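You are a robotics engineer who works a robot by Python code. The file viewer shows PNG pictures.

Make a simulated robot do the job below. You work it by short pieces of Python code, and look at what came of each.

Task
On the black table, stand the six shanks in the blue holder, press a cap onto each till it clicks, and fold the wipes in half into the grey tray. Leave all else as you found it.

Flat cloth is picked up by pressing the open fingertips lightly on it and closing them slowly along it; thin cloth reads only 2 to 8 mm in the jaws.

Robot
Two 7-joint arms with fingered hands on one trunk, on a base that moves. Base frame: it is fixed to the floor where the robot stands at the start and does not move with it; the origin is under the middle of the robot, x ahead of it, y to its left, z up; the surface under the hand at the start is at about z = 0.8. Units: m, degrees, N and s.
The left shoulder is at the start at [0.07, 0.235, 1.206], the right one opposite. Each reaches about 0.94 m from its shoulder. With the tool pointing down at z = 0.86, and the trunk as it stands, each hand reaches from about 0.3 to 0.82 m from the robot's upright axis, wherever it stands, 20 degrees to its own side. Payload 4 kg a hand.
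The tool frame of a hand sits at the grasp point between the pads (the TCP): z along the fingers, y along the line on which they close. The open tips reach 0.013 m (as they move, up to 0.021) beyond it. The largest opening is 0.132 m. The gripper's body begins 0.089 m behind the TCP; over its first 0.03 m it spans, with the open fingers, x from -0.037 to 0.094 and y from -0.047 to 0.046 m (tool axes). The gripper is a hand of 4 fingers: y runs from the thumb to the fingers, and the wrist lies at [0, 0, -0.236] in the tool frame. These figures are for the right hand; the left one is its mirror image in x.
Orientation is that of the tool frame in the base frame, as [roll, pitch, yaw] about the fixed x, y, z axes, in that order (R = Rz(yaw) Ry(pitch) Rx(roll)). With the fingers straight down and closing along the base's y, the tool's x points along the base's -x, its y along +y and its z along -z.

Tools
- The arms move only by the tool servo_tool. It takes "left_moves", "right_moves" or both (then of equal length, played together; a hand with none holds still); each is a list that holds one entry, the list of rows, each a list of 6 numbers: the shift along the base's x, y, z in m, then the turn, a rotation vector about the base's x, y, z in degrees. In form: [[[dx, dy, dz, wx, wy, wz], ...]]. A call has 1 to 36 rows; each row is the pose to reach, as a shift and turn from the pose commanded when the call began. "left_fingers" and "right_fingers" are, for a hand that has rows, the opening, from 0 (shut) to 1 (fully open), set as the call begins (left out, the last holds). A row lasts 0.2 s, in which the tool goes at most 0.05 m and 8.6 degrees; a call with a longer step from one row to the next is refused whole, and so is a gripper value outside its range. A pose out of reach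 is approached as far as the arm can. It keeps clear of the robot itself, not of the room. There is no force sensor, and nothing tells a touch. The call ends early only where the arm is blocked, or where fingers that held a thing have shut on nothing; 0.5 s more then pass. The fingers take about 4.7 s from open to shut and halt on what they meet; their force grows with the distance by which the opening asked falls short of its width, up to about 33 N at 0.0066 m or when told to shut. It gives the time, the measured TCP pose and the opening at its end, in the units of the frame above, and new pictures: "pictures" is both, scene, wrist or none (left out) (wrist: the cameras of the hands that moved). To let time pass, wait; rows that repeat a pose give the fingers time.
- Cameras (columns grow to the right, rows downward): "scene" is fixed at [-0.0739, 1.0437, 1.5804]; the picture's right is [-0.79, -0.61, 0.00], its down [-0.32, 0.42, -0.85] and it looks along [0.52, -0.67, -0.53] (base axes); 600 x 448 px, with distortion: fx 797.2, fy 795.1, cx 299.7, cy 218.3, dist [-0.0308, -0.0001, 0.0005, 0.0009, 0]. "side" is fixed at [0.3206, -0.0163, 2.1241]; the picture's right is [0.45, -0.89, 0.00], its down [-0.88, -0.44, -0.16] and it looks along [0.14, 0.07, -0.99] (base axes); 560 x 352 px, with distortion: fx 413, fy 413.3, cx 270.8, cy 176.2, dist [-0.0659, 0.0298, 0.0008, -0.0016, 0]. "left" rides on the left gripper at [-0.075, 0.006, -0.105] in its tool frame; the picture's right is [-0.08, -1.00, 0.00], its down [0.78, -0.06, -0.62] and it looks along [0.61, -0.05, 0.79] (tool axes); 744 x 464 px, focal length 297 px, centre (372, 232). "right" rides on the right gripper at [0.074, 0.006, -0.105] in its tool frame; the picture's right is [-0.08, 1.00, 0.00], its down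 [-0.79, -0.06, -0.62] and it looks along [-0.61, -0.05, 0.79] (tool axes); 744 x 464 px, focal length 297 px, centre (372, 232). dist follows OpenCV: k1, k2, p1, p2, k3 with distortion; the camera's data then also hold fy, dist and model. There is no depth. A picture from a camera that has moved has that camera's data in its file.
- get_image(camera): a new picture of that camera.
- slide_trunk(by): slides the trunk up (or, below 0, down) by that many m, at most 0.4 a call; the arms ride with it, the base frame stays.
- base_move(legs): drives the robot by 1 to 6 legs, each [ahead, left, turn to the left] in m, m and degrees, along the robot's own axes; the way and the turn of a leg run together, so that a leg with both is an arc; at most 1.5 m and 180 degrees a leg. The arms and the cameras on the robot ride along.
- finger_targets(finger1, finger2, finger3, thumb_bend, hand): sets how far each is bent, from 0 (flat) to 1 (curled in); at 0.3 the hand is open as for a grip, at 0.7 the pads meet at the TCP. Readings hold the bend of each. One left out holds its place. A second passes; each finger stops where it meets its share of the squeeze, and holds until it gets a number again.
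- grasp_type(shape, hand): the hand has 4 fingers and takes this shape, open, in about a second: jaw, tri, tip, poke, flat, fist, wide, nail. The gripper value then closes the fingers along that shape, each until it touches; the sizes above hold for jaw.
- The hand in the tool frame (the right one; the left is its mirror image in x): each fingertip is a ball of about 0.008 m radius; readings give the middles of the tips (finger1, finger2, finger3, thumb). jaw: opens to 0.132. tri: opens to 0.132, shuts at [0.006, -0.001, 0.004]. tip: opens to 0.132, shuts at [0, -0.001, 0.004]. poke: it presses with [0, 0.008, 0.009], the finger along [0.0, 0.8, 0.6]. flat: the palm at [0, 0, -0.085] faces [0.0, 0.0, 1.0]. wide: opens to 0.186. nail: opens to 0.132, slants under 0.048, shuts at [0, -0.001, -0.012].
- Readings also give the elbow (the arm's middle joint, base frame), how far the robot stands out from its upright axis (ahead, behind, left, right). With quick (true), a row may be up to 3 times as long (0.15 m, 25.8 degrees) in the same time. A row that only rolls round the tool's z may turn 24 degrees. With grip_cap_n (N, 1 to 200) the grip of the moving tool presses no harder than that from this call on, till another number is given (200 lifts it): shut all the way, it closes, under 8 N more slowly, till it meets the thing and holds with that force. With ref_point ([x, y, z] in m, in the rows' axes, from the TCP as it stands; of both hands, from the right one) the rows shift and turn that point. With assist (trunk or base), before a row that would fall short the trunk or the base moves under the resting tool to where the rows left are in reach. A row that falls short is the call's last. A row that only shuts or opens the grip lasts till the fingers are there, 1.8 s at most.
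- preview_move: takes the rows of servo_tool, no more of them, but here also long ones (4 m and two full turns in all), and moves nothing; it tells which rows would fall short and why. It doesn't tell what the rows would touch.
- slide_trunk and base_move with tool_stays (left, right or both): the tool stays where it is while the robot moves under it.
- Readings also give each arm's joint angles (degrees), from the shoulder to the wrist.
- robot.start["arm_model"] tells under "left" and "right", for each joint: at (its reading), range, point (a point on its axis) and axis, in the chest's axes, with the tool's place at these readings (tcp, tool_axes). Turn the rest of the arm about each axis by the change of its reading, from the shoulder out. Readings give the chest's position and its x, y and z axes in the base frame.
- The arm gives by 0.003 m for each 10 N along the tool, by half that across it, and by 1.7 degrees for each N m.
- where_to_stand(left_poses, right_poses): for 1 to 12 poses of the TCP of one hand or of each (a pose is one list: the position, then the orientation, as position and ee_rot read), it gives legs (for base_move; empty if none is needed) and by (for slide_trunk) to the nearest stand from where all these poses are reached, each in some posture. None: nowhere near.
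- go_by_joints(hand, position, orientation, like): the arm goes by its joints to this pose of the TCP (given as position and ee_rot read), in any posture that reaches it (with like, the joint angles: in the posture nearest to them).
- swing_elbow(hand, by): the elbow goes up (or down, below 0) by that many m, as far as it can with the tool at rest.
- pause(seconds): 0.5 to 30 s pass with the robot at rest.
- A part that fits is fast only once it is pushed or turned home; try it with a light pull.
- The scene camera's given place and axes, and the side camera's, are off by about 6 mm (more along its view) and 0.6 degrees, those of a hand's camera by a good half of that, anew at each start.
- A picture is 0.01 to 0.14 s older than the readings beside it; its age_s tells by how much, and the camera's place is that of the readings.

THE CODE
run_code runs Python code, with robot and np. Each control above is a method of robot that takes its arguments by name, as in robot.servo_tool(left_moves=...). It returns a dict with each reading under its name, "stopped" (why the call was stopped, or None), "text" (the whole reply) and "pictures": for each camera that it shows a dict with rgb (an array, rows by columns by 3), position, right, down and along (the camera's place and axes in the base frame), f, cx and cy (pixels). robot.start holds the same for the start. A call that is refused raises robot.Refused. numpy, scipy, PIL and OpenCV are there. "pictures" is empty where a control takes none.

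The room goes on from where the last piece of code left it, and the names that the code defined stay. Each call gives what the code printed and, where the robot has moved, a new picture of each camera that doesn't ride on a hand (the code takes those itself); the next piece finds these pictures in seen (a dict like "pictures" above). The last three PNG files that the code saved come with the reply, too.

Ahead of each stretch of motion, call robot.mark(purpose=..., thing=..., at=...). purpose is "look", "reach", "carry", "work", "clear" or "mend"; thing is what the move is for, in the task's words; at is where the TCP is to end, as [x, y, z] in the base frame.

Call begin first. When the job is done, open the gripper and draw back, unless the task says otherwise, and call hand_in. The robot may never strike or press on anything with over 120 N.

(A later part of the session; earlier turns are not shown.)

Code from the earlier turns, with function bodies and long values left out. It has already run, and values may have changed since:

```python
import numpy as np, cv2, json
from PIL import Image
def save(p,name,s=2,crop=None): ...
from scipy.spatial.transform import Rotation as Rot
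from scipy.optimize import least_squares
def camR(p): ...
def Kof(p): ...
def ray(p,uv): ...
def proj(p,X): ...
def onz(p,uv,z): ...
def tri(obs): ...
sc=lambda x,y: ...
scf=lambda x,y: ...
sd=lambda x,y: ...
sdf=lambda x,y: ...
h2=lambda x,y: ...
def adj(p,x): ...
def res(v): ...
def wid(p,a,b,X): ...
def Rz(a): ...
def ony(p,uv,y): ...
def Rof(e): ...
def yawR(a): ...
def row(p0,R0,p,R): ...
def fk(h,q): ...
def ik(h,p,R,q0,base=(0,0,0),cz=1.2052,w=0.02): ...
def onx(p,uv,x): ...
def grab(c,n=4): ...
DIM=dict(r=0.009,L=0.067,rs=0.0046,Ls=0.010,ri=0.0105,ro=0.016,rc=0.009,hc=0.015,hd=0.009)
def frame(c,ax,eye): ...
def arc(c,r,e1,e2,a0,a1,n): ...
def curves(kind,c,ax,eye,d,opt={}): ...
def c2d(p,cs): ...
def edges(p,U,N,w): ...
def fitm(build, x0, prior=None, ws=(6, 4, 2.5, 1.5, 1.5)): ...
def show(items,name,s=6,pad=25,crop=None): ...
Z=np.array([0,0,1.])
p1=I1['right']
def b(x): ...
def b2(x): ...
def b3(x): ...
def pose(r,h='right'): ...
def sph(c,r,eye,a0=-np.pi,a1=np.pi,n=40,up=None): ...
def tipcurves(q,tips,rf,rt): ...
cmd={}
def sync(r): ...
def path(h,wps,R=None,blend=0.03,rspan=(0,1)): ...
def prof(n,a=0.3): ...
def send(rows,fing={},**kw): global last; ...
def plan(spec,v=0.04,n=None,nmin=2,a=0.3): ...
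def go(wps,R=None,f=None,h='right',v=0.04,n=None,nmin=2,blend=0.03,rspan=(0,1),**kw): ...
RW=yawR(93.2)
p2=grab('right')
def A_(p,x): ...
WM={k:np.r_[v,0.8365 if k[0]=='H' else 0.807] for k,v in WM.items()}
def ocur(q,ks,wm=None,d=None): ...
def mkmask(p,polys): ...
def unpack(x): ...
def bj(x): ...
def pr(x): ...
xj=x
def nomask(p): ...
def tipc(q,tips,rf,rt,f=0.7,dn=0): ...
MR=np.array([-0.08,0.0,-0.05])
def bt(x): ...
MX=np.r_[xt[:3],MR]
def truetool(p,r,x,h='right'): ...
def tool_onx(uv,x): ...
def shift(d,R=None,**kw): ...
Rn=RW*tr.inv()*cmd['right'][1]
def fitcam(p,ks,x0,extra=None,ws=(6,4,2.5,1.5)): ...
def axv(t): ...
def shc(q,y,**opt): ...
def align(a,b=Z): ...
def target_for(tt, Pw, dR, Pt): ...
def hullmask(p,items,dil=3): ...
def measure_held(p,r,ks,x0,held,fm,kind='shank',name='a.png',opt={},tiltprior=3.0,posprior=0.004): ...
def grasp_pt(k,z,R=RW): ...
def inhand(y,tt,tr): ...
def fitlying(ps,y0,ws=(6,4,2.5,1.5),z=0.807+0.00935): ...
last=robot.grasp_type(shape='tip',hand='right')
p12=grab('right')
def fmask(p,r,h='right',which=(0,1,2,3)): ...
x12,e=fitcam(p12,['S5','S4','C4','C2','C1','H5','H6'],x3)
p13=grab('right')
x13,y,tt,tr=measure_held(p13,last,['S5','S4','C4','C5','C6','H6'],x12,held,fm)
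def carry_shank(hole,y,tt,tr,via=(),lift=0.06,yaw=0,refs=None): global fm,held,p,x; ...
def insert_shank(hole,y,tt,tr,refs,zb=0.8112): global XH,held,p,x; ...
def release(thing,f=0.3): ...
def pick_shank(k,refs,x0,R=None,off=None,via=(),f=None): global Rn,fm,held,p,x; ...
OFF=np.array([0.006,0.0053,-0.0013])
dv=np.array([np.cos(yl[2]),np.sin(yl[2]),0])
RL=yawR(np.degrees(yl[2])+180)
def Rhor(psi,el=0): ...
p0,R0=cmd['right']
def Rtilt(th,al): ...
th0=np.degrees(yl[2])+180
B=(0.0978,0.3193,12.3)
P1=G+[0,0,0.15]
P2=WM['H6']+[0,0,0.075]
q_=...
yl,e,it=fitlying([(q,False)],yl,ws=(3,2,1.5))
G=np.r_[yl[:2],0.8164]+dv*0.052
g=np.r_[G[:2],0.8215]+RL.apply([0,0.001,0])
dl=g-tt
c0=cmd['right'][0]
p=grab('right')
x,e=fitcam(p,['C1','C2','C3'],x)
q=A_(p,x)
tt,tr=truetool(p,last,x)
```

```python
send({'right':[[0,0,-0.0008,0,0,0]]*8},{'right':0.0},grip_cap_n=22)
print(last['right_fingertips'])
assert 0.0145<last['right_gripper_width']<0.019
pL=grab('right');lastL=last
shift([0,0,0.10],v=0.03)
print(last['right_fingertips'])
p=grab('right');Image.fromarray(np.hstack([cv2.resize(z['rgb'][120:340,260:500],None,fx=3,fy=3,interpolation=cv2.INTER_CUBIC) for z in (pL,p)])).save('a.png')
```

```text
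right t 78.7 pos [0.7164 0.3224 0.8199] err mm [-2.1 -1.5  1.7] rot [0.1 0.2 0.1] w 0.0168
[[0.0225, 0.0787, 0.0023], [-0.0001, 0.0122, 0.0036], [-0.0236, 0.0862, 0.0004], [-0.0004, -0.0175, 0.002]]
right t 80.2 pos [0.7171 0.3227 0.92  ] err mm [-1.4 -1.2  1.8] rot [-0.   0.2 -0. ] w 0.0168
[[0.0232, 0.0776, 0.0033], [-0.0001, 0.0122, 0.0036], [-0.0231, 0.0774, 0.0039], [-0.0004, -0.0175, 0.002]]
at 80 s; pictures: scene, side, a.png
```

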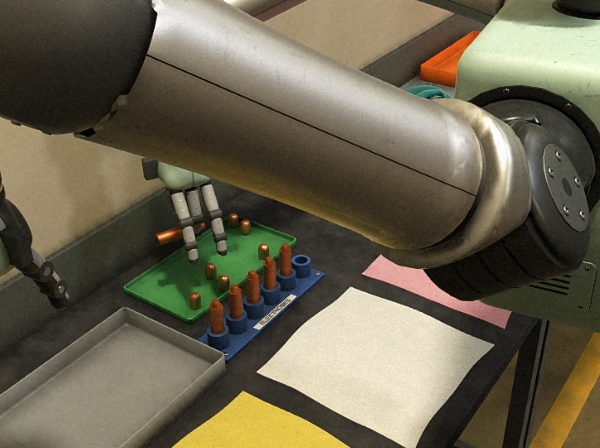

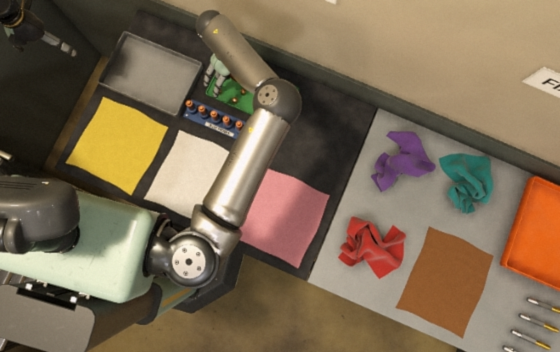

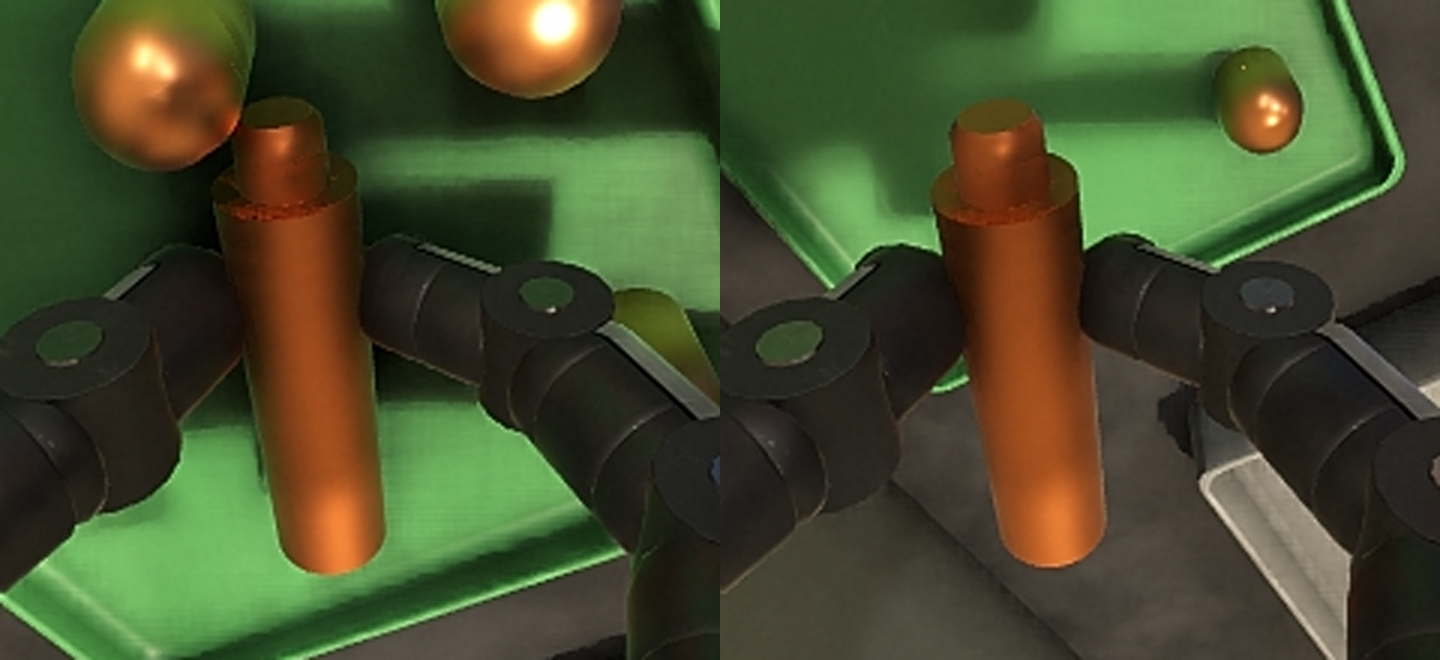

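```python
def fit_inhand(p,r,held,fm,kind='shank',opt={},ws=(6,4,2.5,1.5)):
    tp,tR=pose(r);q=A_(p,MX);q['mask']=fm;a0=np.array(held[1],float);e1=np.cross(a0,[0,1,0]);e1/=np.linalg.norm(e1);e2=np.cross(a0,e1)
    ax=lambda y:(a0+e1*y[3]+e2*y[4])/np.linalg.norm(a0+e1*y[3]+e2*y[4])
    cv=lambda y:[(q,curves(kind,tp+tR.apply(y[:3]),tR.apply(ax(y)),q['position'],DIM,opt))]
    y0=np.r_[held[0],0,0];y,e=fitm(cv,y0,prior=lambda y:np.r_[(y[:3]-y0[:3])/0.01,y[3:]/0.15],ws=ws)
    print('in hand',(y[:3]*1e3).round(1),ax(y).round(3),round(e,2));return (y[:3],ax(y)),cv(y)
fm=fmask(p,last,which=(0,))
held,it=fit_inhand(p,last,(np.array([-0.051,-0.002,0.007]),np.array([1,0,-0.05])),fm);show(it,'a.png')
Rf=Rtilt(-58,88); Rf=align(Rf.apply(held[1]))*Rf
Pf=WM['H6']+[0,0,0.035]-Rf.apply(held[0])+np.array([0.004,0.003,-0.002])
print(Pf,Rf.as_matrix().round(2))
c0,R0=cmd['right']; Rmid=Rtilt(-58,88); corr=(Rf*Rmid.inv()).as_rotvec()
f,L,_=path('right',[c0+[-0.015,-0.03,0.06],Pf+[0.01,-0.015,0.07],Pf],blend=0.05)
def ori(u): return Rot.from_rotvec(corr*u)*Rtilt(th0+(-58-th0)*min(1,u*1.15),88*np.clip((u-0.1)/0.8,0,1))
rows=[np.r_[f(u)[:3],np.degrees((ori(u)*R0.inv()).as_rotvec())] for u in prof(30,0.2)]
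pv=robot.preview_move(right_moves=[[list(z) for z in rows]])['text'];print(pv)
```

```text
in hand [-50.1  -1.4   6.1] [ 0.999 -0.011 -0.041] 0.18
[0.6011 0.1888 0.9201] [[-0.01  0.85 -0.53]
 [ 0.04  0.53  0.85]
 [ 1.   -0.01 -0.04]]
right hand would fall short: row 12, 13, 14, 15, 16, 17, 18, 19, 20, 21, 22, 23, 24, 25, 26, 27, 28, 29, 30 (row 12: joint 3, 5 at its end (1 is at the shoulder); short by 0.01 m and 7.0 degrees; another posture of the arm reaches the last pose; with assist the robot looks for a place from which the rows are in reach)
right fingertips at the last pose, as now bent (base frame): [[0.664, 0.232, 0.944], [0.608, 0.198, 0.922], [0.664, 0.231, 0.898], [0.584, 0.18, 0.922]]
at 80 s; pictures: scene, side, a.png
```

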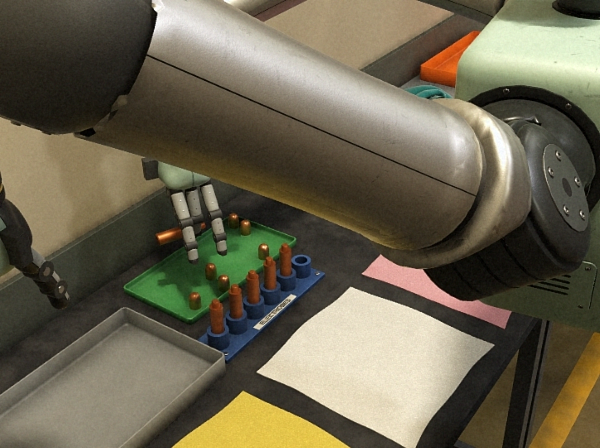

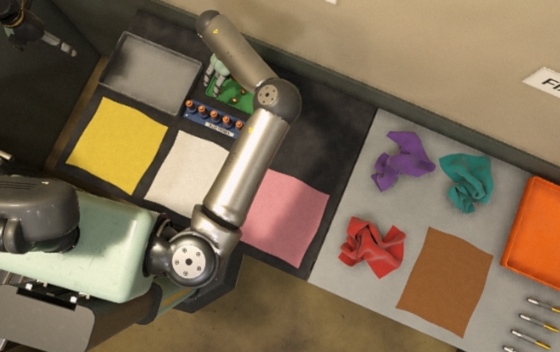

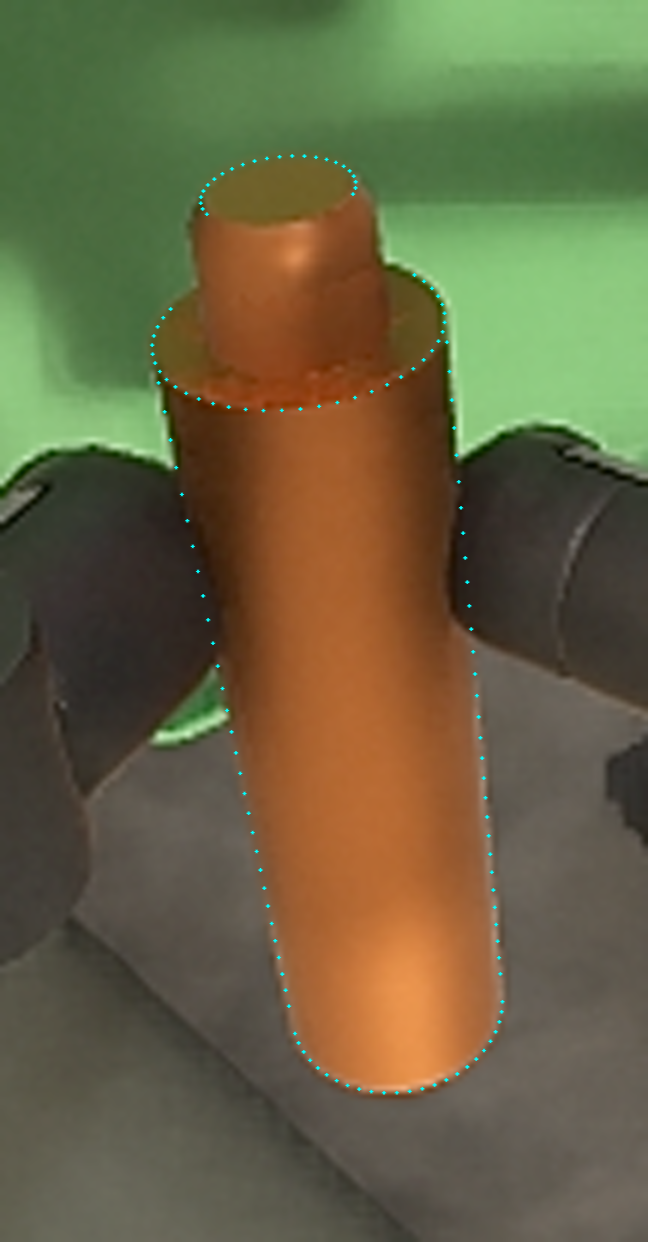

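```python
def ori(u): return Rot.from_rotvec(corr*u)*Rtilt(th0+(-58-th0)*np.clip(u*1.5,0,1),88*np.clip((u-0.33)/0.62,0,1))
U_=prof(36,0.12)
rows=[np.r_[f(u)[:3],np.degrees((ori(u)*R0.inv()).as_rotvec())] for u in U_]
print('max step',max(np.degrees((ori(a)*ori(b).inv()).magnitude()) for a,b in zip(U_[1:],U_[:-1])))
pv=robot.preview_move(right_moves=[[list(z) for z in rows]+[]])['text'];print(pv)
wr=np.array([c0+f(u)[:3]+ori(u).apply([0,0,-0.236]) for u in U_]);print('wrist x max',wr[:,0].max(),wr[-1])
ft=np.array([c0+f(u)[:3]+ori(u).apply(held[0]) for u in U_]);print(ft[::4])
if pv.startswith('every') and wr[:,0].max()<0.78:
    robot.mark(purpose='carry',thing='shank',at=list(Pf-[0,0,0.055]))
    send({'right':rows}); print(last['right_fingertips'],last['right_joint angles'])
    p=grab('right');save(p,'a.png')
```

```text
max step 7.128748194819729
every row is in reach
right fingertips at the last pose, as now bent (base frame): [[0.664, 0.232, 0.944], [0.608, 0.198, 0.922], [0.664, 0.231, 0.898], [0.584, 0.18, 0.922]]
wrist x max 0.751766172377358 [ 0.7261 -0.0111  0.9297]
[[0.7405 0.3682 0.9134]
 [0.7477 0.3473 0.9358]
 [0.7474 0.3123 0.959 ]
 [0.7344 0.2694 0.9704]
 [0.7069 0.2267 0.9604]
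 [0.671  0.1928 0.9506]
 [0.6374 0.1731 0.9399]
 [0.6128 0.1726 0.9126]
 [0.5989 0.1889 0.8813]]
right t 88.4 pos [0.5993 0.1874 0.9218] err mm [-1.8 -1.4  1.7] rot [ 0.  -0.1 -0.3] w 0.0168
[[0.0232, 0.0776, 0.0033], [-0.0001, 0.0122, 0.0036], [-0.0233, 0.0768, 0.0038], [-0.0004, -0.0175, 0.002]] [72.9, 46.8, -116.4, 60.7, -49.7, 94.8, 90.7]
at 88 s; pictures: scene, side, a.png
```

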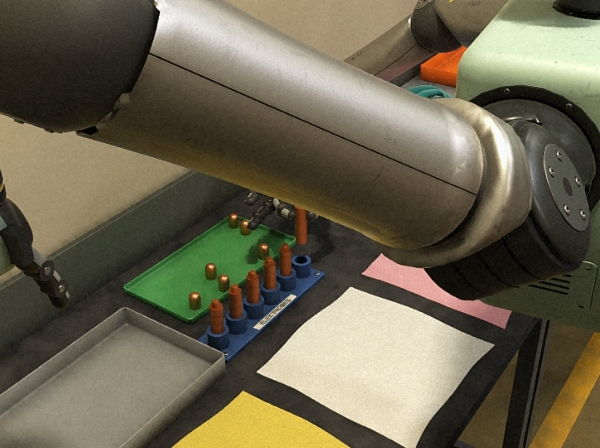

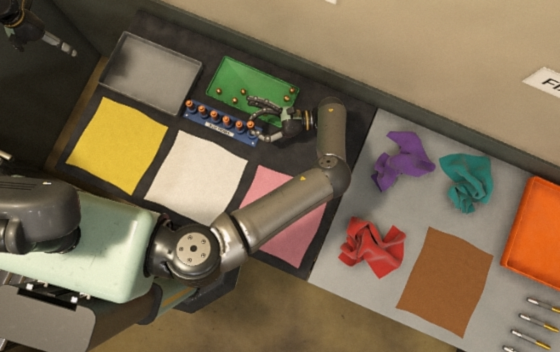

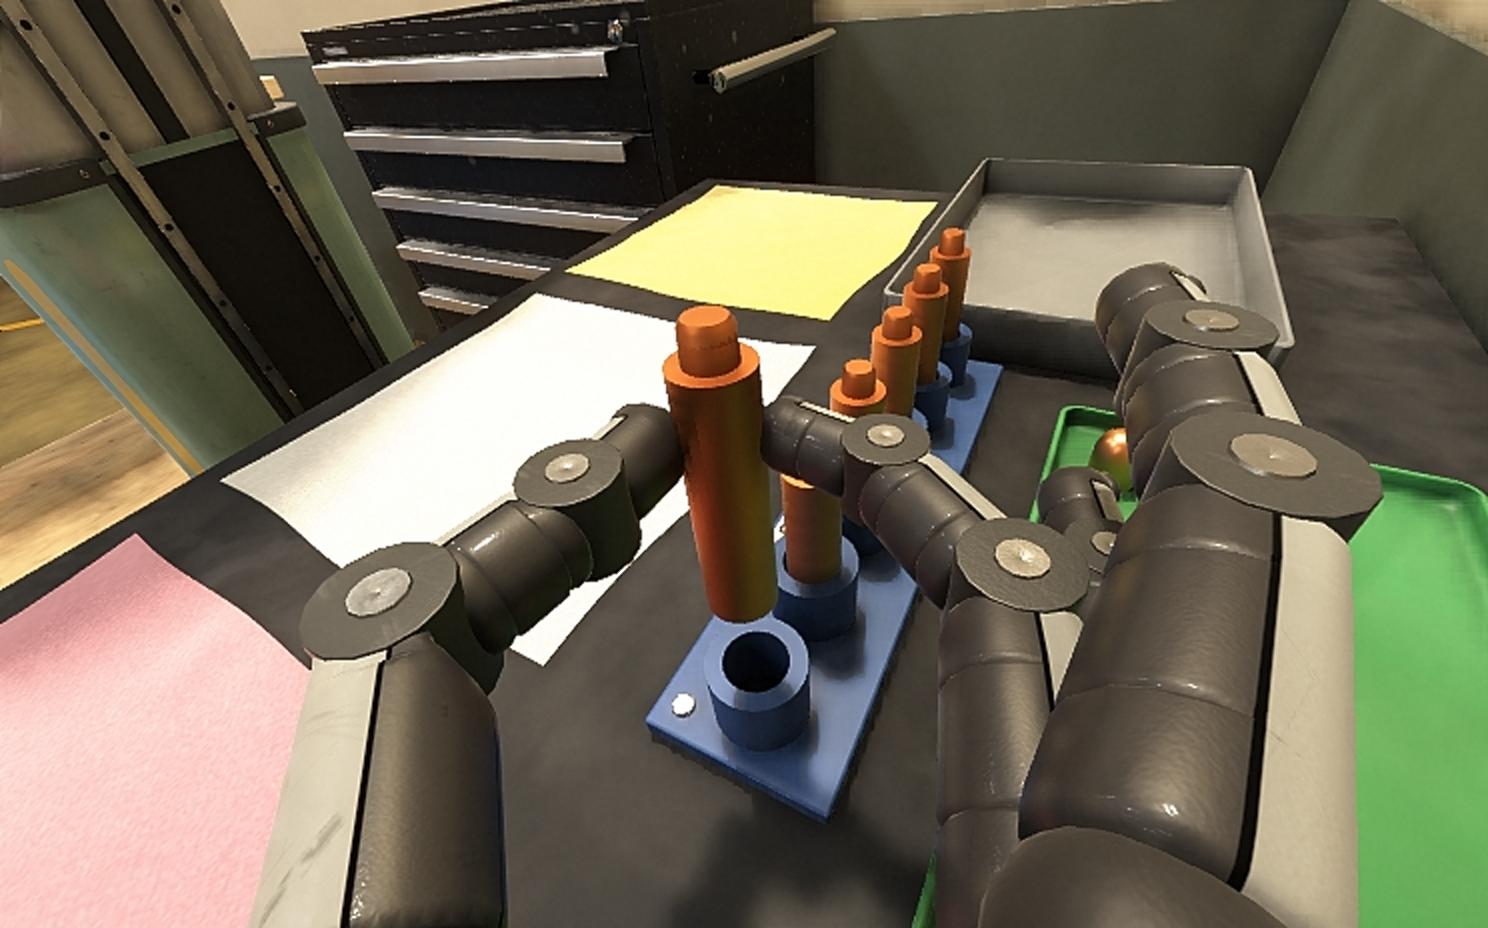

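```python
fm=fmask(p,last)
held,it=fit_inhand(p,last,held,fmask(p,last,which=(0,)),ws=(4,2.5,1.5))
def sock(q,k):
    c=np.r_[WM[k][:2],0.812];ax,e1,e2,Dd=frame(c,Z,q['position']);r=DIM['ro'];a=np.arccos(r/Dd)
    return [(q,[c+r*(np.cos(a)*e1+sg*np.sin(a)*e2)+np.outer(np.linspace(0.002,0.023,12),Z) for sg in(1,-1)]+[arc(c,r,e1,e2,-a*.9,a*.9,25)])]
def sides(q,k,lo=0.028,hi=0.066): return [(q,curves('shank',np.r_[WM[k][:2],0.812],Z,q['position'],DIM,dict(bottom=False,span=(lo,hi))))]
p['mask']=fm|hullmask(p,it,2)
s_=least_squares(lambda v:np.r_[proj(adj(p,np.r_[v,MR]),WM['H6'])[0]-h2(756,661),proj(adj(p,np.r_[v,MR]),np.r_[WM['H1'][:2],0.8904])[0]-h2(953,233),(v-MX[:3])*100],MX[:3]);print(s_.x,s_.fun)
x0=np.r_[s_.x,MR]
def bb(x):
    q=A_(p,x);return ocur(q,['H6','H5'])+sock(q,'H6')+sock(q,'H5')
x,e=fitm(bb,x0,prior=lambda x:np.r_[(x[:3]-x0[:3])/0.005,(x[3:]-x0[3:])/0.15],ws=(5,3,2,1.5));print(x*[1e3,1e3,1e3,1,1,1],e)
tt,tr=truetool(p,last,x);Pw=tt+tr.apply(held[0]);a=tr.apply(held[1]);print((Pw-WM['H6'])*1e3,a)
q=A_(p,x);show(bb(x)+it+sum([sides(q,k) for k in('H1','H2','H3','H4')],[]),'a.png')
```

```text
in hand [-50.6  -1.8   4.1] [ 1.    -0.01  -0.011] 0.16
[-0.0006 -0.0032  0.0058] [-0.2747 -0.1184  0.4023  0.1821 -0.3227 -0.0482 -0.0127]
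[-0.4301 -0.9355  5.0645 -0.8004  0.0185 -0.3721] 0.14280017315240598
[ 0.3793 -2.2041 35.0465] [-0.006   0.017   0.9998]
at 88 s; pictures: a.png
```

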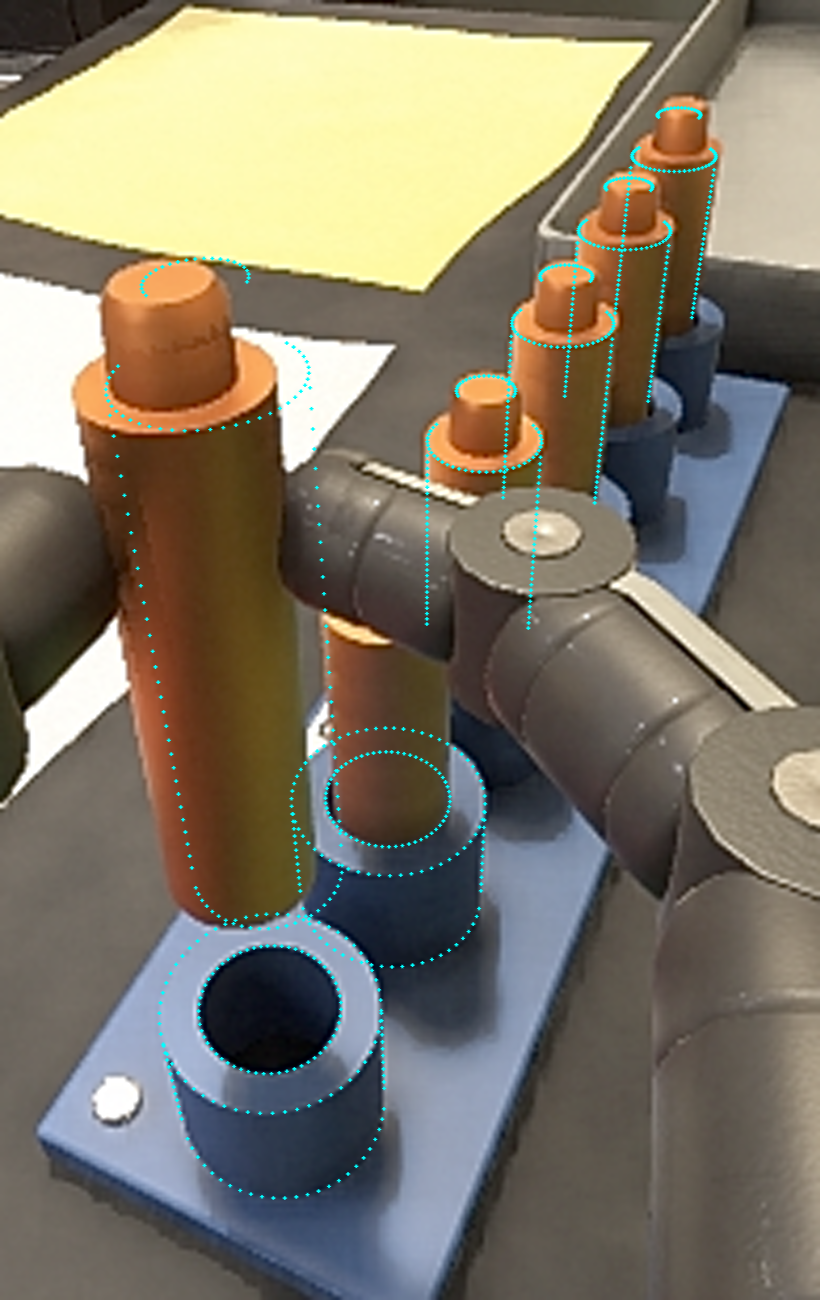

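```python
def tops(q,k,dxy=(0,0)):
    c=np.r_[WM[k][:2]+dxy,0.812];cs=curves('shank',c,Z,q['position'],DIM,dict(bottom=False));return [(q,cs[2:])]
def fit6(p,x0):
    def bb(x):
        q=A_(p,x[:6]);return ocur(q,['H6','H5'])+sum([tops(q,k,x[6+2*i:8+2*i]) for i,k in enumerate(('H1','H2','H3','H4'))],[])
    x,e=fitm(bb,np.r_[x0,np.zeros(8)],prior=lambda x:np.r_[(x[:3]-x0[:3])/0.005,(x[3:6]-x0[3:])/0.15,x[6:]/0.0007],ws=(4,3,2,1.5));print((x[:6]*[1e3,1e3,1e3,1,1,1]).round(2),(x[6:]*1e3).round(1),e)
    return x[:6],bb(x)
x,its=fit6(p,x0)
tt,tr=truetool(p,last,x);Pw=tt+tr.apply(held[0]);a=tr.apply(held[1]);print((Pw-WM['H6'])*1e3,a)
pt,Rt=target_for(tt,Pw,align(a),WM['H6']+[0,0,0.007]);c0=cmd['right'][0]
print(robot.preview_move(right_moves=[[row(c0,cmd['right'][1],pt-[0,0,0.025],Rt)]])['text'])
go([np.r_[pt[:2],c0[2]-0.012],pt],R=Rt,v=0.012,blend=0.01)
p=grab('right');fm=fmask(p,last)
held2,it=fit_inhand(p,last,held,fmask(p,last,which=(0,)),ws=(2,1.5))
p['mask']=fm|hullmask(p,it,2)
x,its=fit6(p,x)
tt,tr=truetool(p,last,x);Pw=tt+tr.apply(held2[0]);a=tr.apply(held2[1]);print((Pw-WM['H6'])*1e3,a,tt)
q=A_(p,x);show(its+[(q,curves('shank',Pw,a,q['position'],DIM))],'a.png')
```

```text
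[-0.61 -4.26  5.47  0.19  0.01 -0.19] [-0.  -0.  -0.1 -0.7 -0.1 -0.3 -0.4  0. ] 0.128609872624054
[ 0.2231 -1.982  35.6277] [-0.0171  0.0302  0.9994]
every row is in reach
right fingertips at the last pose, as now bent (base frame): [[0.665, 0.232, 0.89], [0.609, 0.198, 0.868], [0.663, 0.232, 0.844], [0.584, 0.18, 0.868]]
right t 89.5 pos [0.5999 0.1884 0.8932] err mm [-1.8 -0.9  1.8] rot [ 0.2 -0.1 -0.1] w 0.0168
in hand [-50.8  -1.7   3.7] [ 1.    -0.011 -0.006] 0.13
[-0.7  -4.61  5.72  0.2   0.02 -0.2 ] [ 0.   0.  -0.1 -0.2  0.  -0.2 -0.5 -0. ] 0.16962765298937824
[0.0292 0.6209 6.9895] [-0.004   0.0009  1.    ] [0.5968 0.1872 0.8946]
at 90 s; pictures: scene, side, a.png
```

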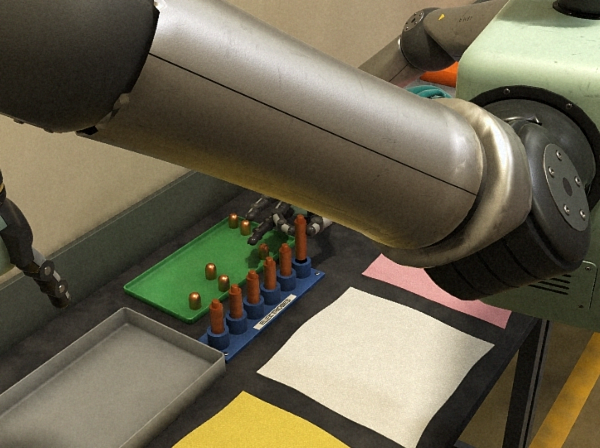

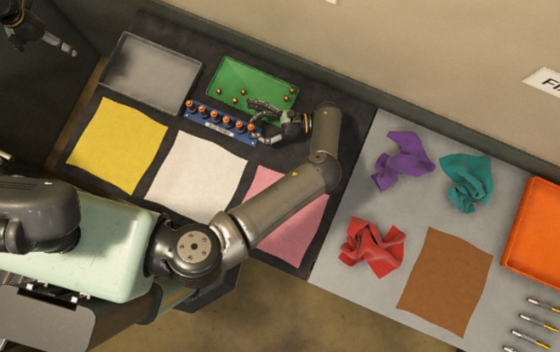

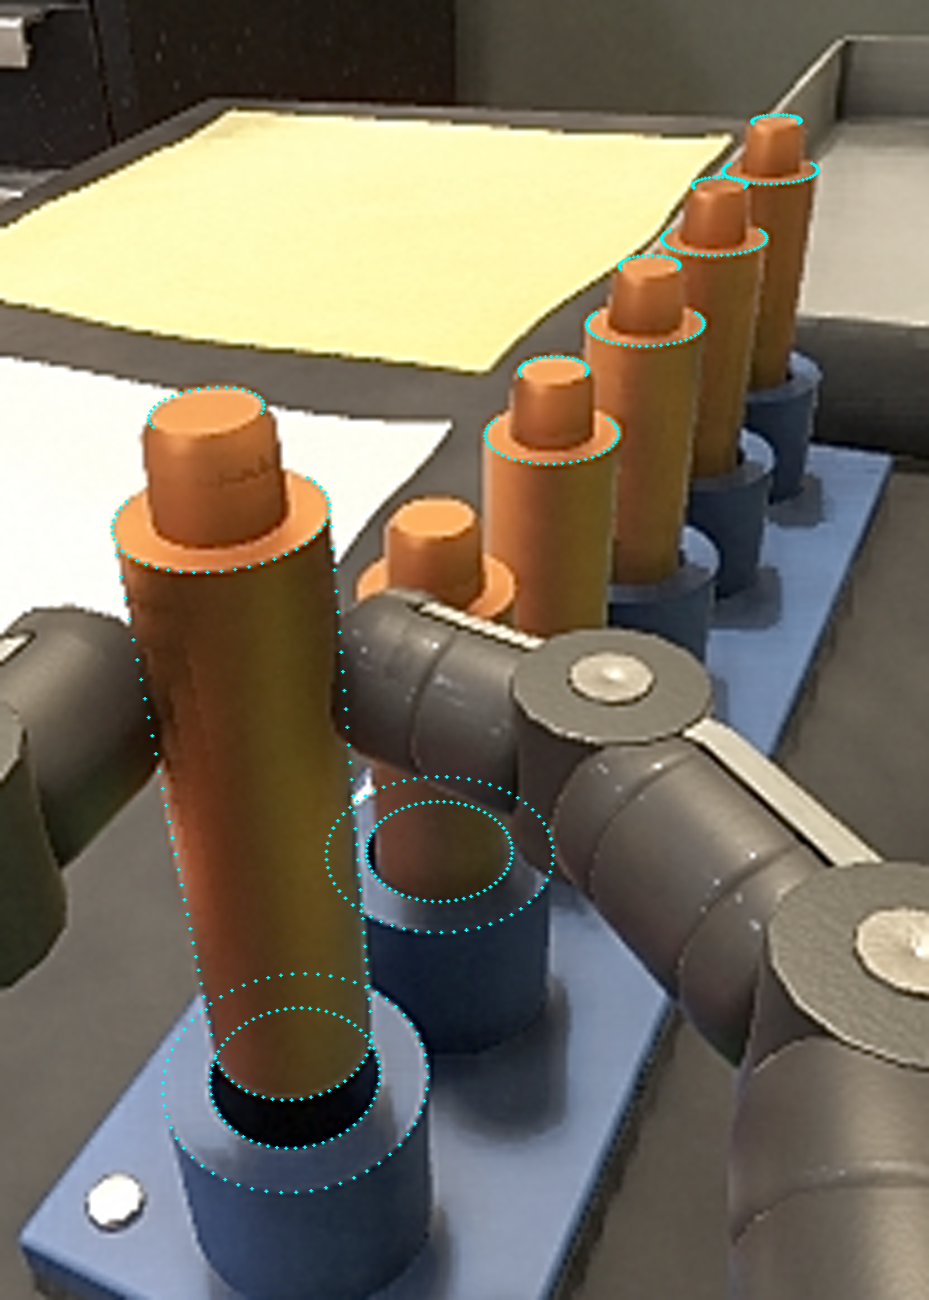

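```python
held=held2; d=WM['H6']-Pw
send({'right':[[d[0],d[1]*0.8,z,0,0,0] for z in (-0.002,-0.005,-0.009,-0.014,-0.019,-0.021)]})
p=grab('right');fm=fmask(p,last)
held2,it=fit_inhand(p,last,held,fmask(p,last,which=(0,)),opt=dict(bottom=False,span=(0.02,0.067)),ws=(2.5,1.5))
p['mask']=fm|hullmask(p,it,2)
x,its=fit6(p,x)
tt,tr=truetool(p,last,x);Pw=tt+tr.apply(held2[0]);a=tr.apply(held2[1]);print((Pw-WM['H6'])*1e3,a,tt)
q=A_(p,x);show(its+[(q,curves('shank',Pw,a,q['position'],DIM))],'a.png')
if Pw[2]<0.826:
    release('shank',0.27); p6h=grab('right'); last6h=last; x6h=x; save(p6h,'b.png',3,(230,100,600,400))
```

```text
right t 91.1 pos [0.5996 0.1874 0.8721] err mm [-2.1 -1.4  1.7] rot [ 0.1 -0.1 -0.2] w 0.0168
in hand [-50.7  -1.4   3.3] [ 1.    -0.013  0.002] 0.17
[-0.64 -4.58  5.6   0.18  0.04 -0.2 ] [ 0.1  0.1 -0.  -0.5  0.3 -0.3 -0.3 -0. ] 0.15814258870511338
[  0.2117  -0.7449 -13.9149] [-0.0089  0.0079  0.9999] [0.5966 0.1862 0.8736]
right t 92.8 pos [0.5996 0.1874 0.8723] err mm [-2.1 -1.4  1.9] rot [ 0.2 -0.1 -0.2] w 0.037
at 93 s; pictures: scene, side, a.png, b.png
```

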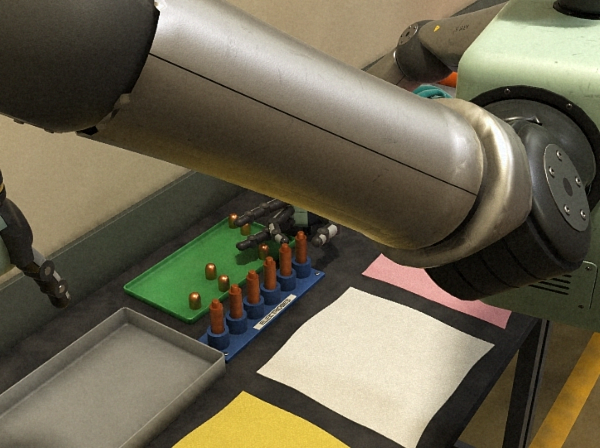

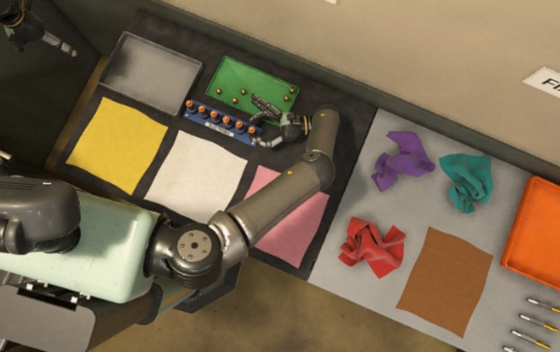

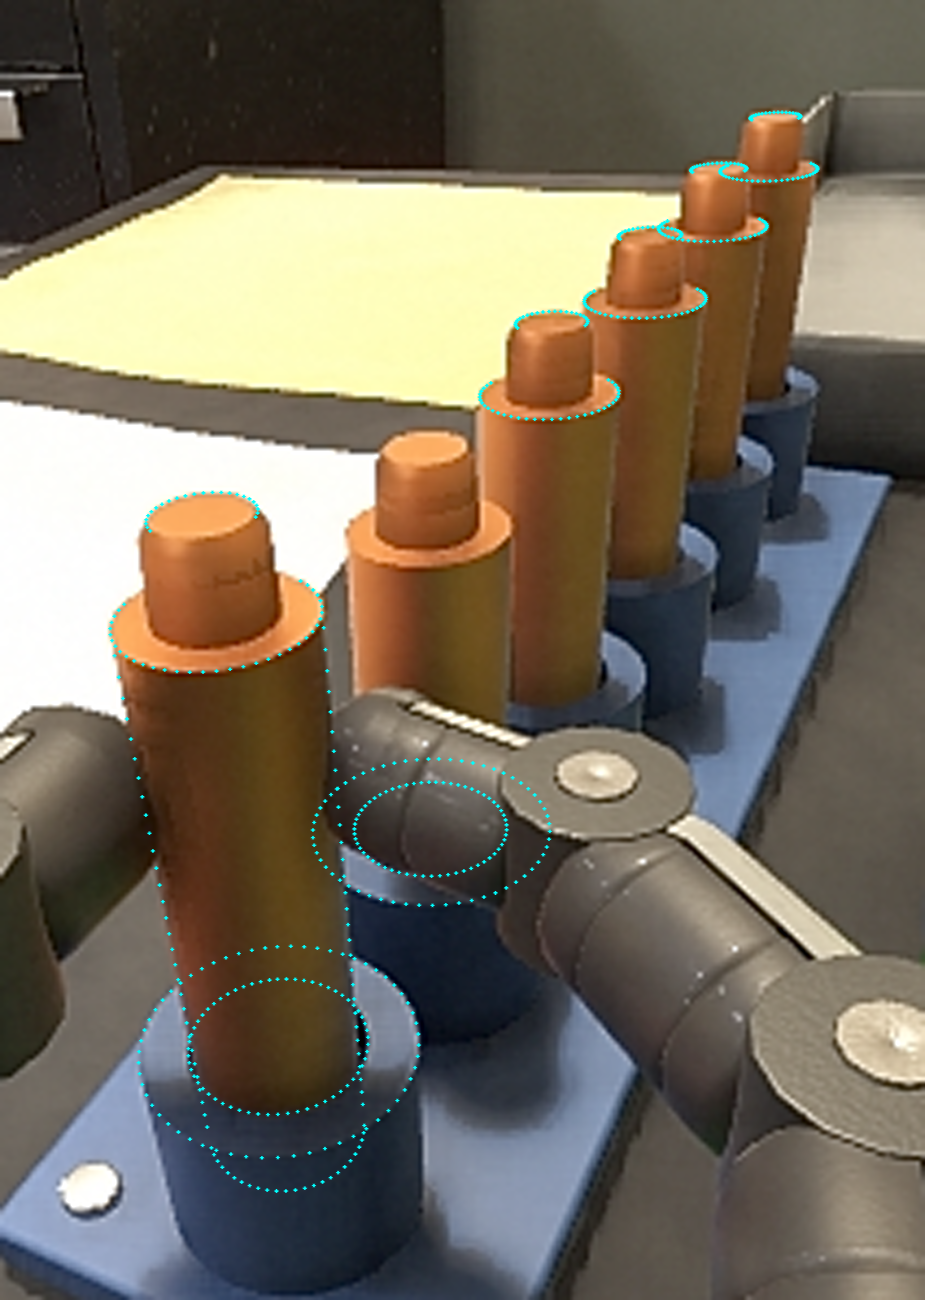

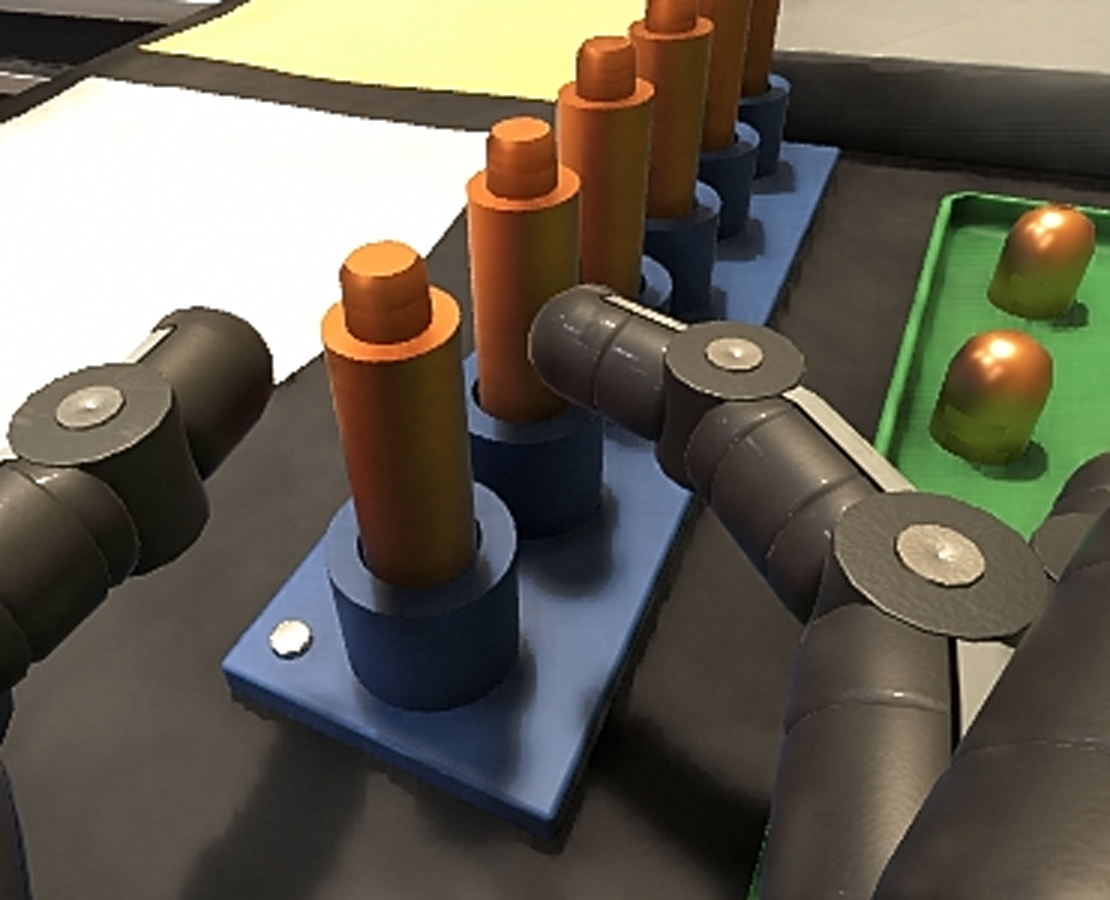

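```python
curves0=curves
def curves(kind,c,ax,eye,d,opt={}):
    if kind!='cap': return curves0(kind,c,ax,eye,d,opt)
    ax,e1,e2,Dd=frame(c,ax,eye); ez=(eye-c)@ax; r=d['rc'];n=d.get('n',2.0);out=[]
    a=np.arccos(min(r/Dd,0.99))
    if opt.get('sides',True):
        for sg in(1,-1): out.append(c+r*(np.cos(a)*e1+sg*np.sin(a)*e2)+np.outer(np.linspace(0.001,d['hc'],10),ax))
    if opt.get('bottom',True): out.append(arc(c,r,e1,e2,-a*opt.get('fb',0.95),a*opt.get('fb',0.95),25))
    t=np.linspace(1e-4,np.pi/2-0.02,120);rr=r*np.cos(t)**(2/n);zz=d['hc']+d['hd']*np.sin(t)**(2/n)
    k=(np.sin(t)**(2-2/n)/d['hd'])/(np.cos(t)**(2-2/n)/r); cp=(rr+k*(zz-ez))/Dd
    a2=a+(np.pi-a)*(1-opt.get('fd',0.95)); ph=np.linspace(a2,2*np.pi-a2,31); tt_=np.interp(-np.cos(ph),-cp,t)
    R_=np.interp(tt_,t,rr);Z_=np.interp(tt_,t,zz)
    out.append(c+R_[:,None]*(np.outer(np.cos(ph),e1)+np.outer(np.sin(ph),e2))+np.outer(Z_,ax))
    return out
p6h['mask']=fmask(p6h,last6h)
V=[(p1,xj[6:12],['S1','S2','S4','S5','C1','C2','C3','C4','H1','H2','H3','H4']),(p2,xj[12:18],['S1','S2','S3','C2','C3','H2','H3','H4']),(p12,x12,['S6','S5','S4','C1','C2','C3','C4','C5','C6','H5','H6']),(p13,x13,['S5','S4','C4','C5','C6','H6']),(p6h,x6h,['C1','C2','H6','H5'])]
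CK=['C1','C2','C3','C4','C5','C6']
def unp(x):
    wm=dict(WM);wm.update({k:np.r_[x[30+2*i:32+2*i],x[-1]] for i,k in enumerate(CK)});return wm,dict(DIM,rc=x[-5],hc=x[-4],hd=x[-3],n=x[-2])
def bj(x):
    wm,d=unp(x);return sum([ocur(A_(v[0],x[6*i:6*i+6]),v[2],wm,d) for i,v in enumerate(V)],[])
x0=np.r_[np.concatenate([v[1] for v in V]),np.concatenate([WM[k][:2] for k in CK]),0.00935,0.0155,0.011,2.0,0.807]
sg=np.r_[np.tile([.001]*3+[.1]*3,5),[.003]*12,1,1,1,1,0.0005]
x,e=fitm(bj,x0,prior=lambda x:(x-x0)/sg,ws=(3,2,1.5));wm,d=unp(x);print(e,x[-5:],{k:((wm[k]-WM[k])*1e3).round(1) for k in CK});print(x[:30].reshape(5,6)-x0[:30].reshape(5,6))
show(ocur(A_(p6h,x[24:30]),['C1','C2'],wm,d),'a.png',s=9,pad=12);show(ocur(A_(p13,x[18:24]),['C4','C5','C6'],wm,d),'b.png',pad=12)
```

```text
0.1588189876644357 [0.0094 0.0132 0.0127 2.6846 0.8063] {'C1': array([ 0.3, -0.1, -0.7]), 'C2': array([ 0.1, -0.1, -0.7]), 'C3': array([-0. ,  0.3, -0.7]), 'C4': array([ 0.4, -0.4, -0.7]), 'C5': array([ 0.1,  0. , -0.7]), 'C6': array([ 0.3, -0. , -0.7])}
[[-0.0001 -0.      0.      0.0087 -0.0134 -0.0034]
 [-0.0001 -0.     -0.     -0.0015 -0.0089 -0.0016]
 [ 0.      0.0005  0.0001 -0.1828  0.0149 -0.0258]
 [ 0.     -0.     -0.0002 -0.0103 -0.0122  0.0032]
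 [ 0.0008  0.0001  0.0006 -0.0165  0.2994 -0.0378]]
at 93 s; pictures: a.png, b.png
```

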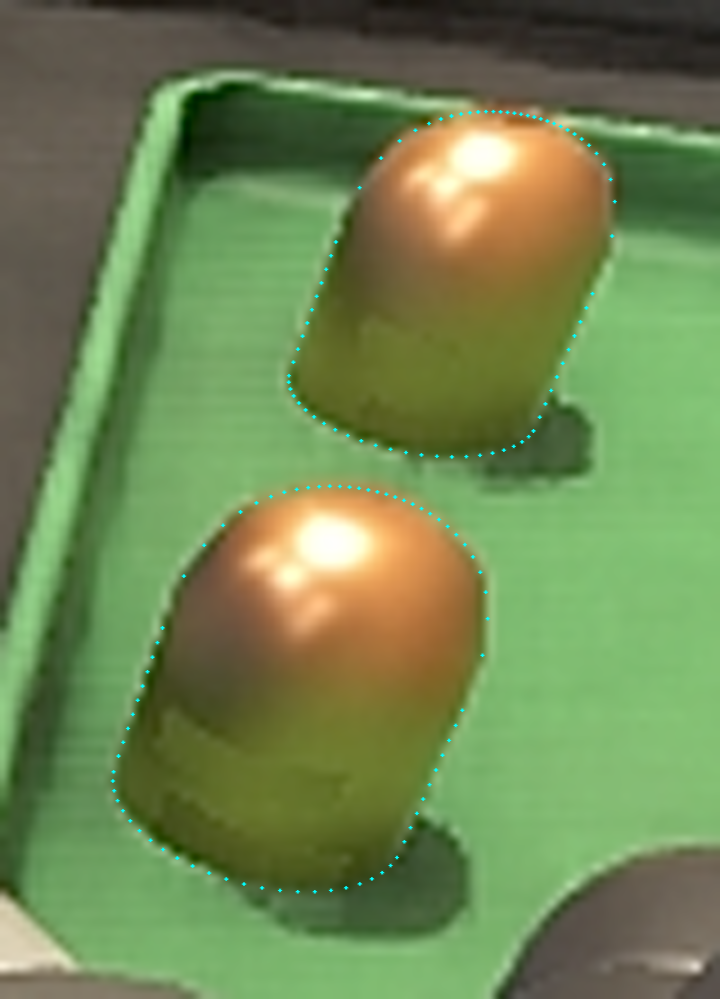

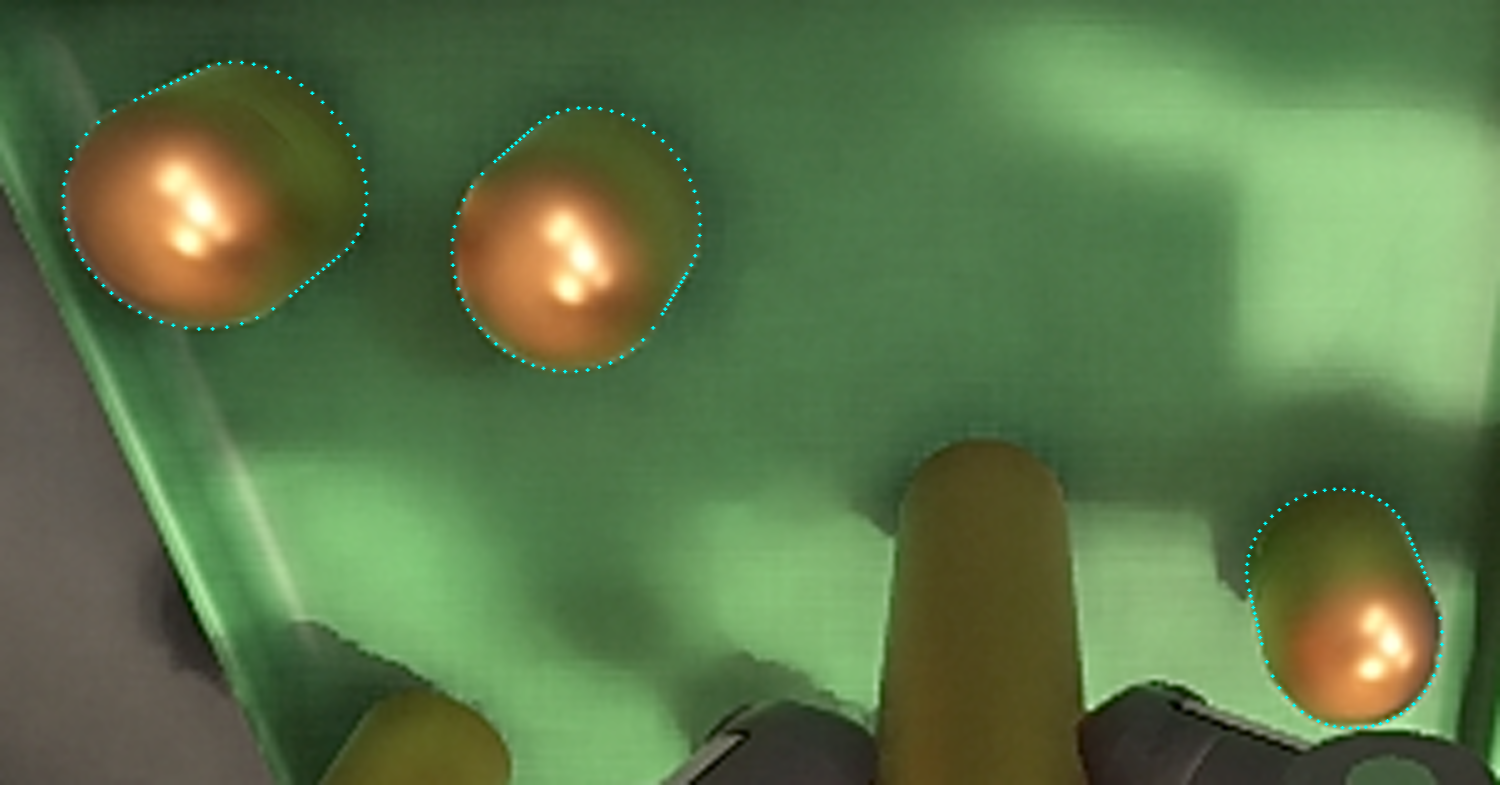

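```python
xa=x.copy()
x0b=xa.copy();x0b[-4:-1]=[0.017,0.0094,2.0];sgb=sg.copy();sgb[-2]=1e-4
xb,eb=fitm(bj,x0b,prior=lambda x:(x-x0b)/sgb,ws=(2,1.5));print(e,eb,xb[-5:])
wm,d=unp(xb if eb<e else xa);WM.update({k:wm[k] for k in CK});DIM.update(d);ZC=WM['C1'][2];print(DIM,ZC)
def Rcmd(th): return yawR(th)*RW.inv()*Rn
def OFFy(th): return np.array([np.interp(th,[5,58,93,180],[.0043,.0054,.006,.0048]),np.interp(th,[5,58,93,180],[.004,.0053,.0052,.0075]),-0.0018])
g=grasp_pt('C4',0.8228,yawR(5)); c0,R0=cmd['right']; gp=g+OFFy(5)
f,L,_=path('right',[c0+[0,0,0.075],np.r_[gp[:2],0.955],gp+[0,0,0.055]],blend=0.035)
w0=(R0*Rtilt(-58,88).inv()).as_rotvec(); w1=(Rcmd(5)*yawR(5).inv()).as_rotvec()
def ori(u):
    a=np.clip((u-0.17)/0.55,0,1); b=np.clip((u-0.42)/0.5,0,1)
    return Rot.from_rotvec(w0*(1-a)+w1*a)*Rtilt(-58+63*b,88*(1-a))
U_=prof(30,0.12)
rows=[np.r_[f(u)[:3],np.degrees((ori(u)*R0.inv()).as_rotvec())] for u in U_]
print('max step',max(np.degrees((ori(a)*ori(b).inv()).magnitude()) for a,b in zip(U_[1:],U_[:-1])))
pv=robot.preview_move(right_moves=[[list(z) for z in rows]])['text'];print(pv)
pts=np.array([[0,0,-0.236],[0.094,0,-0.089],[0.023,0.102,-0.012],[-0.023,0.102,-0.012],[0,-0.03,0.005]])
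for u in U_[::3]: print(round(u,2),(c0+f(u)[:3]+ori(u).apply(pts)).round(3).tolist())
```

```text
0.1588189876644357 0.1576212244915549 [0.0094 0.0159 0.011  2.     0.8063]
{'r': 0.00935, 'L': 0.0689, 'rs': 0.0047, 'Ls': 0.0095, 'ri': 0.0103, 'ro': 0.016, 'rc': np.float64(0.009407181100223583), 'hc': np.float64(0.015892216348847306), 'hd': np.float64(0.010993392058571172), 'n': np.float64(2.0000000417746246)} 0.806263858441369
max step 7.551061742632705
every row is in reach
right fingertips at the last pose, as now bent (base frame): [[0.648, 0.288, 0.889], [0.677, 0.214, 0.872], [0.694, 0.29, 0.887], [0.682, 0.161, 0.875]]
0.01 [[0.727, -0.011, 0.873], [0.649, 0.114, 0.967], [0.695, 0.233, 0.894], [0.694, 0.232, 0.848], [0.574, 0.177, 0.872]]
0.1 [[0.727, -0.011, 0.892], [0.649, 0.114, 0.985], [0.695, 0.233, 0.913], [0.694, 0.232, 0.867], [0.574, 0.177, 0.891]]
0.21 [[0.726, -0.01, 0.94], [0.644, 0.123, 1.017], [0.693, 0.235, 0.937], [0.696, 0.23, 0.891], [0.574, 0.177, 0.913]]
0.32 [[0.723, 0.007, 1.033], [0.631, 0.154, 1.057], [0.696, 0.242, 0.96], [0.706, 0.225, 0.918], [0.58, 0.177, 0.933]]
0.43 [[0.722, 0.043, 1.107], [0.629, 0.188, 1.077], [0.709, 0.25, 0.972], [0.726, 0.224, 0.938], [0.599, 0.176, 0.944]]
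0.54 [[0.735, 0.11, 1.156], [0.622, 0.216, 1.075], [0.709, 0.273, 0.972], [0.738, 0.246, 0.95], [0.627, 0.169, 0.947]]
0.65 [[0.714, 0.167, 1.178], [0.607, 0.226, 1.053], [0.704, 0.288, 0.962], [0.743, 0.266, 0.953], [0.655, 0.164, 0.942]]
0.76 [[0.681, 0.192, 1.163], [0.59, 0.216, 1.015], [0.686, 0.294, 0.938], [0.731, 0.281, 0.938], [0.673, 0.16, 0.922]]
0.87 [[0.681, 0.192, 1.14], [0.587, 0.194, 0.993], [0.662, 0.292, 0.915], [0.708, 0.291, 0.915], [0.68, 0.159, 0.899]]
0.97 [[0.681, 0.192, 1.118], [0.587, 0.182, 0.971], [0.649, 0.289, 0.893], [0.695, 0.293, 0.893], [0.684, 0.159, 0.878]]
at 93 s; pictures: scene, side
```

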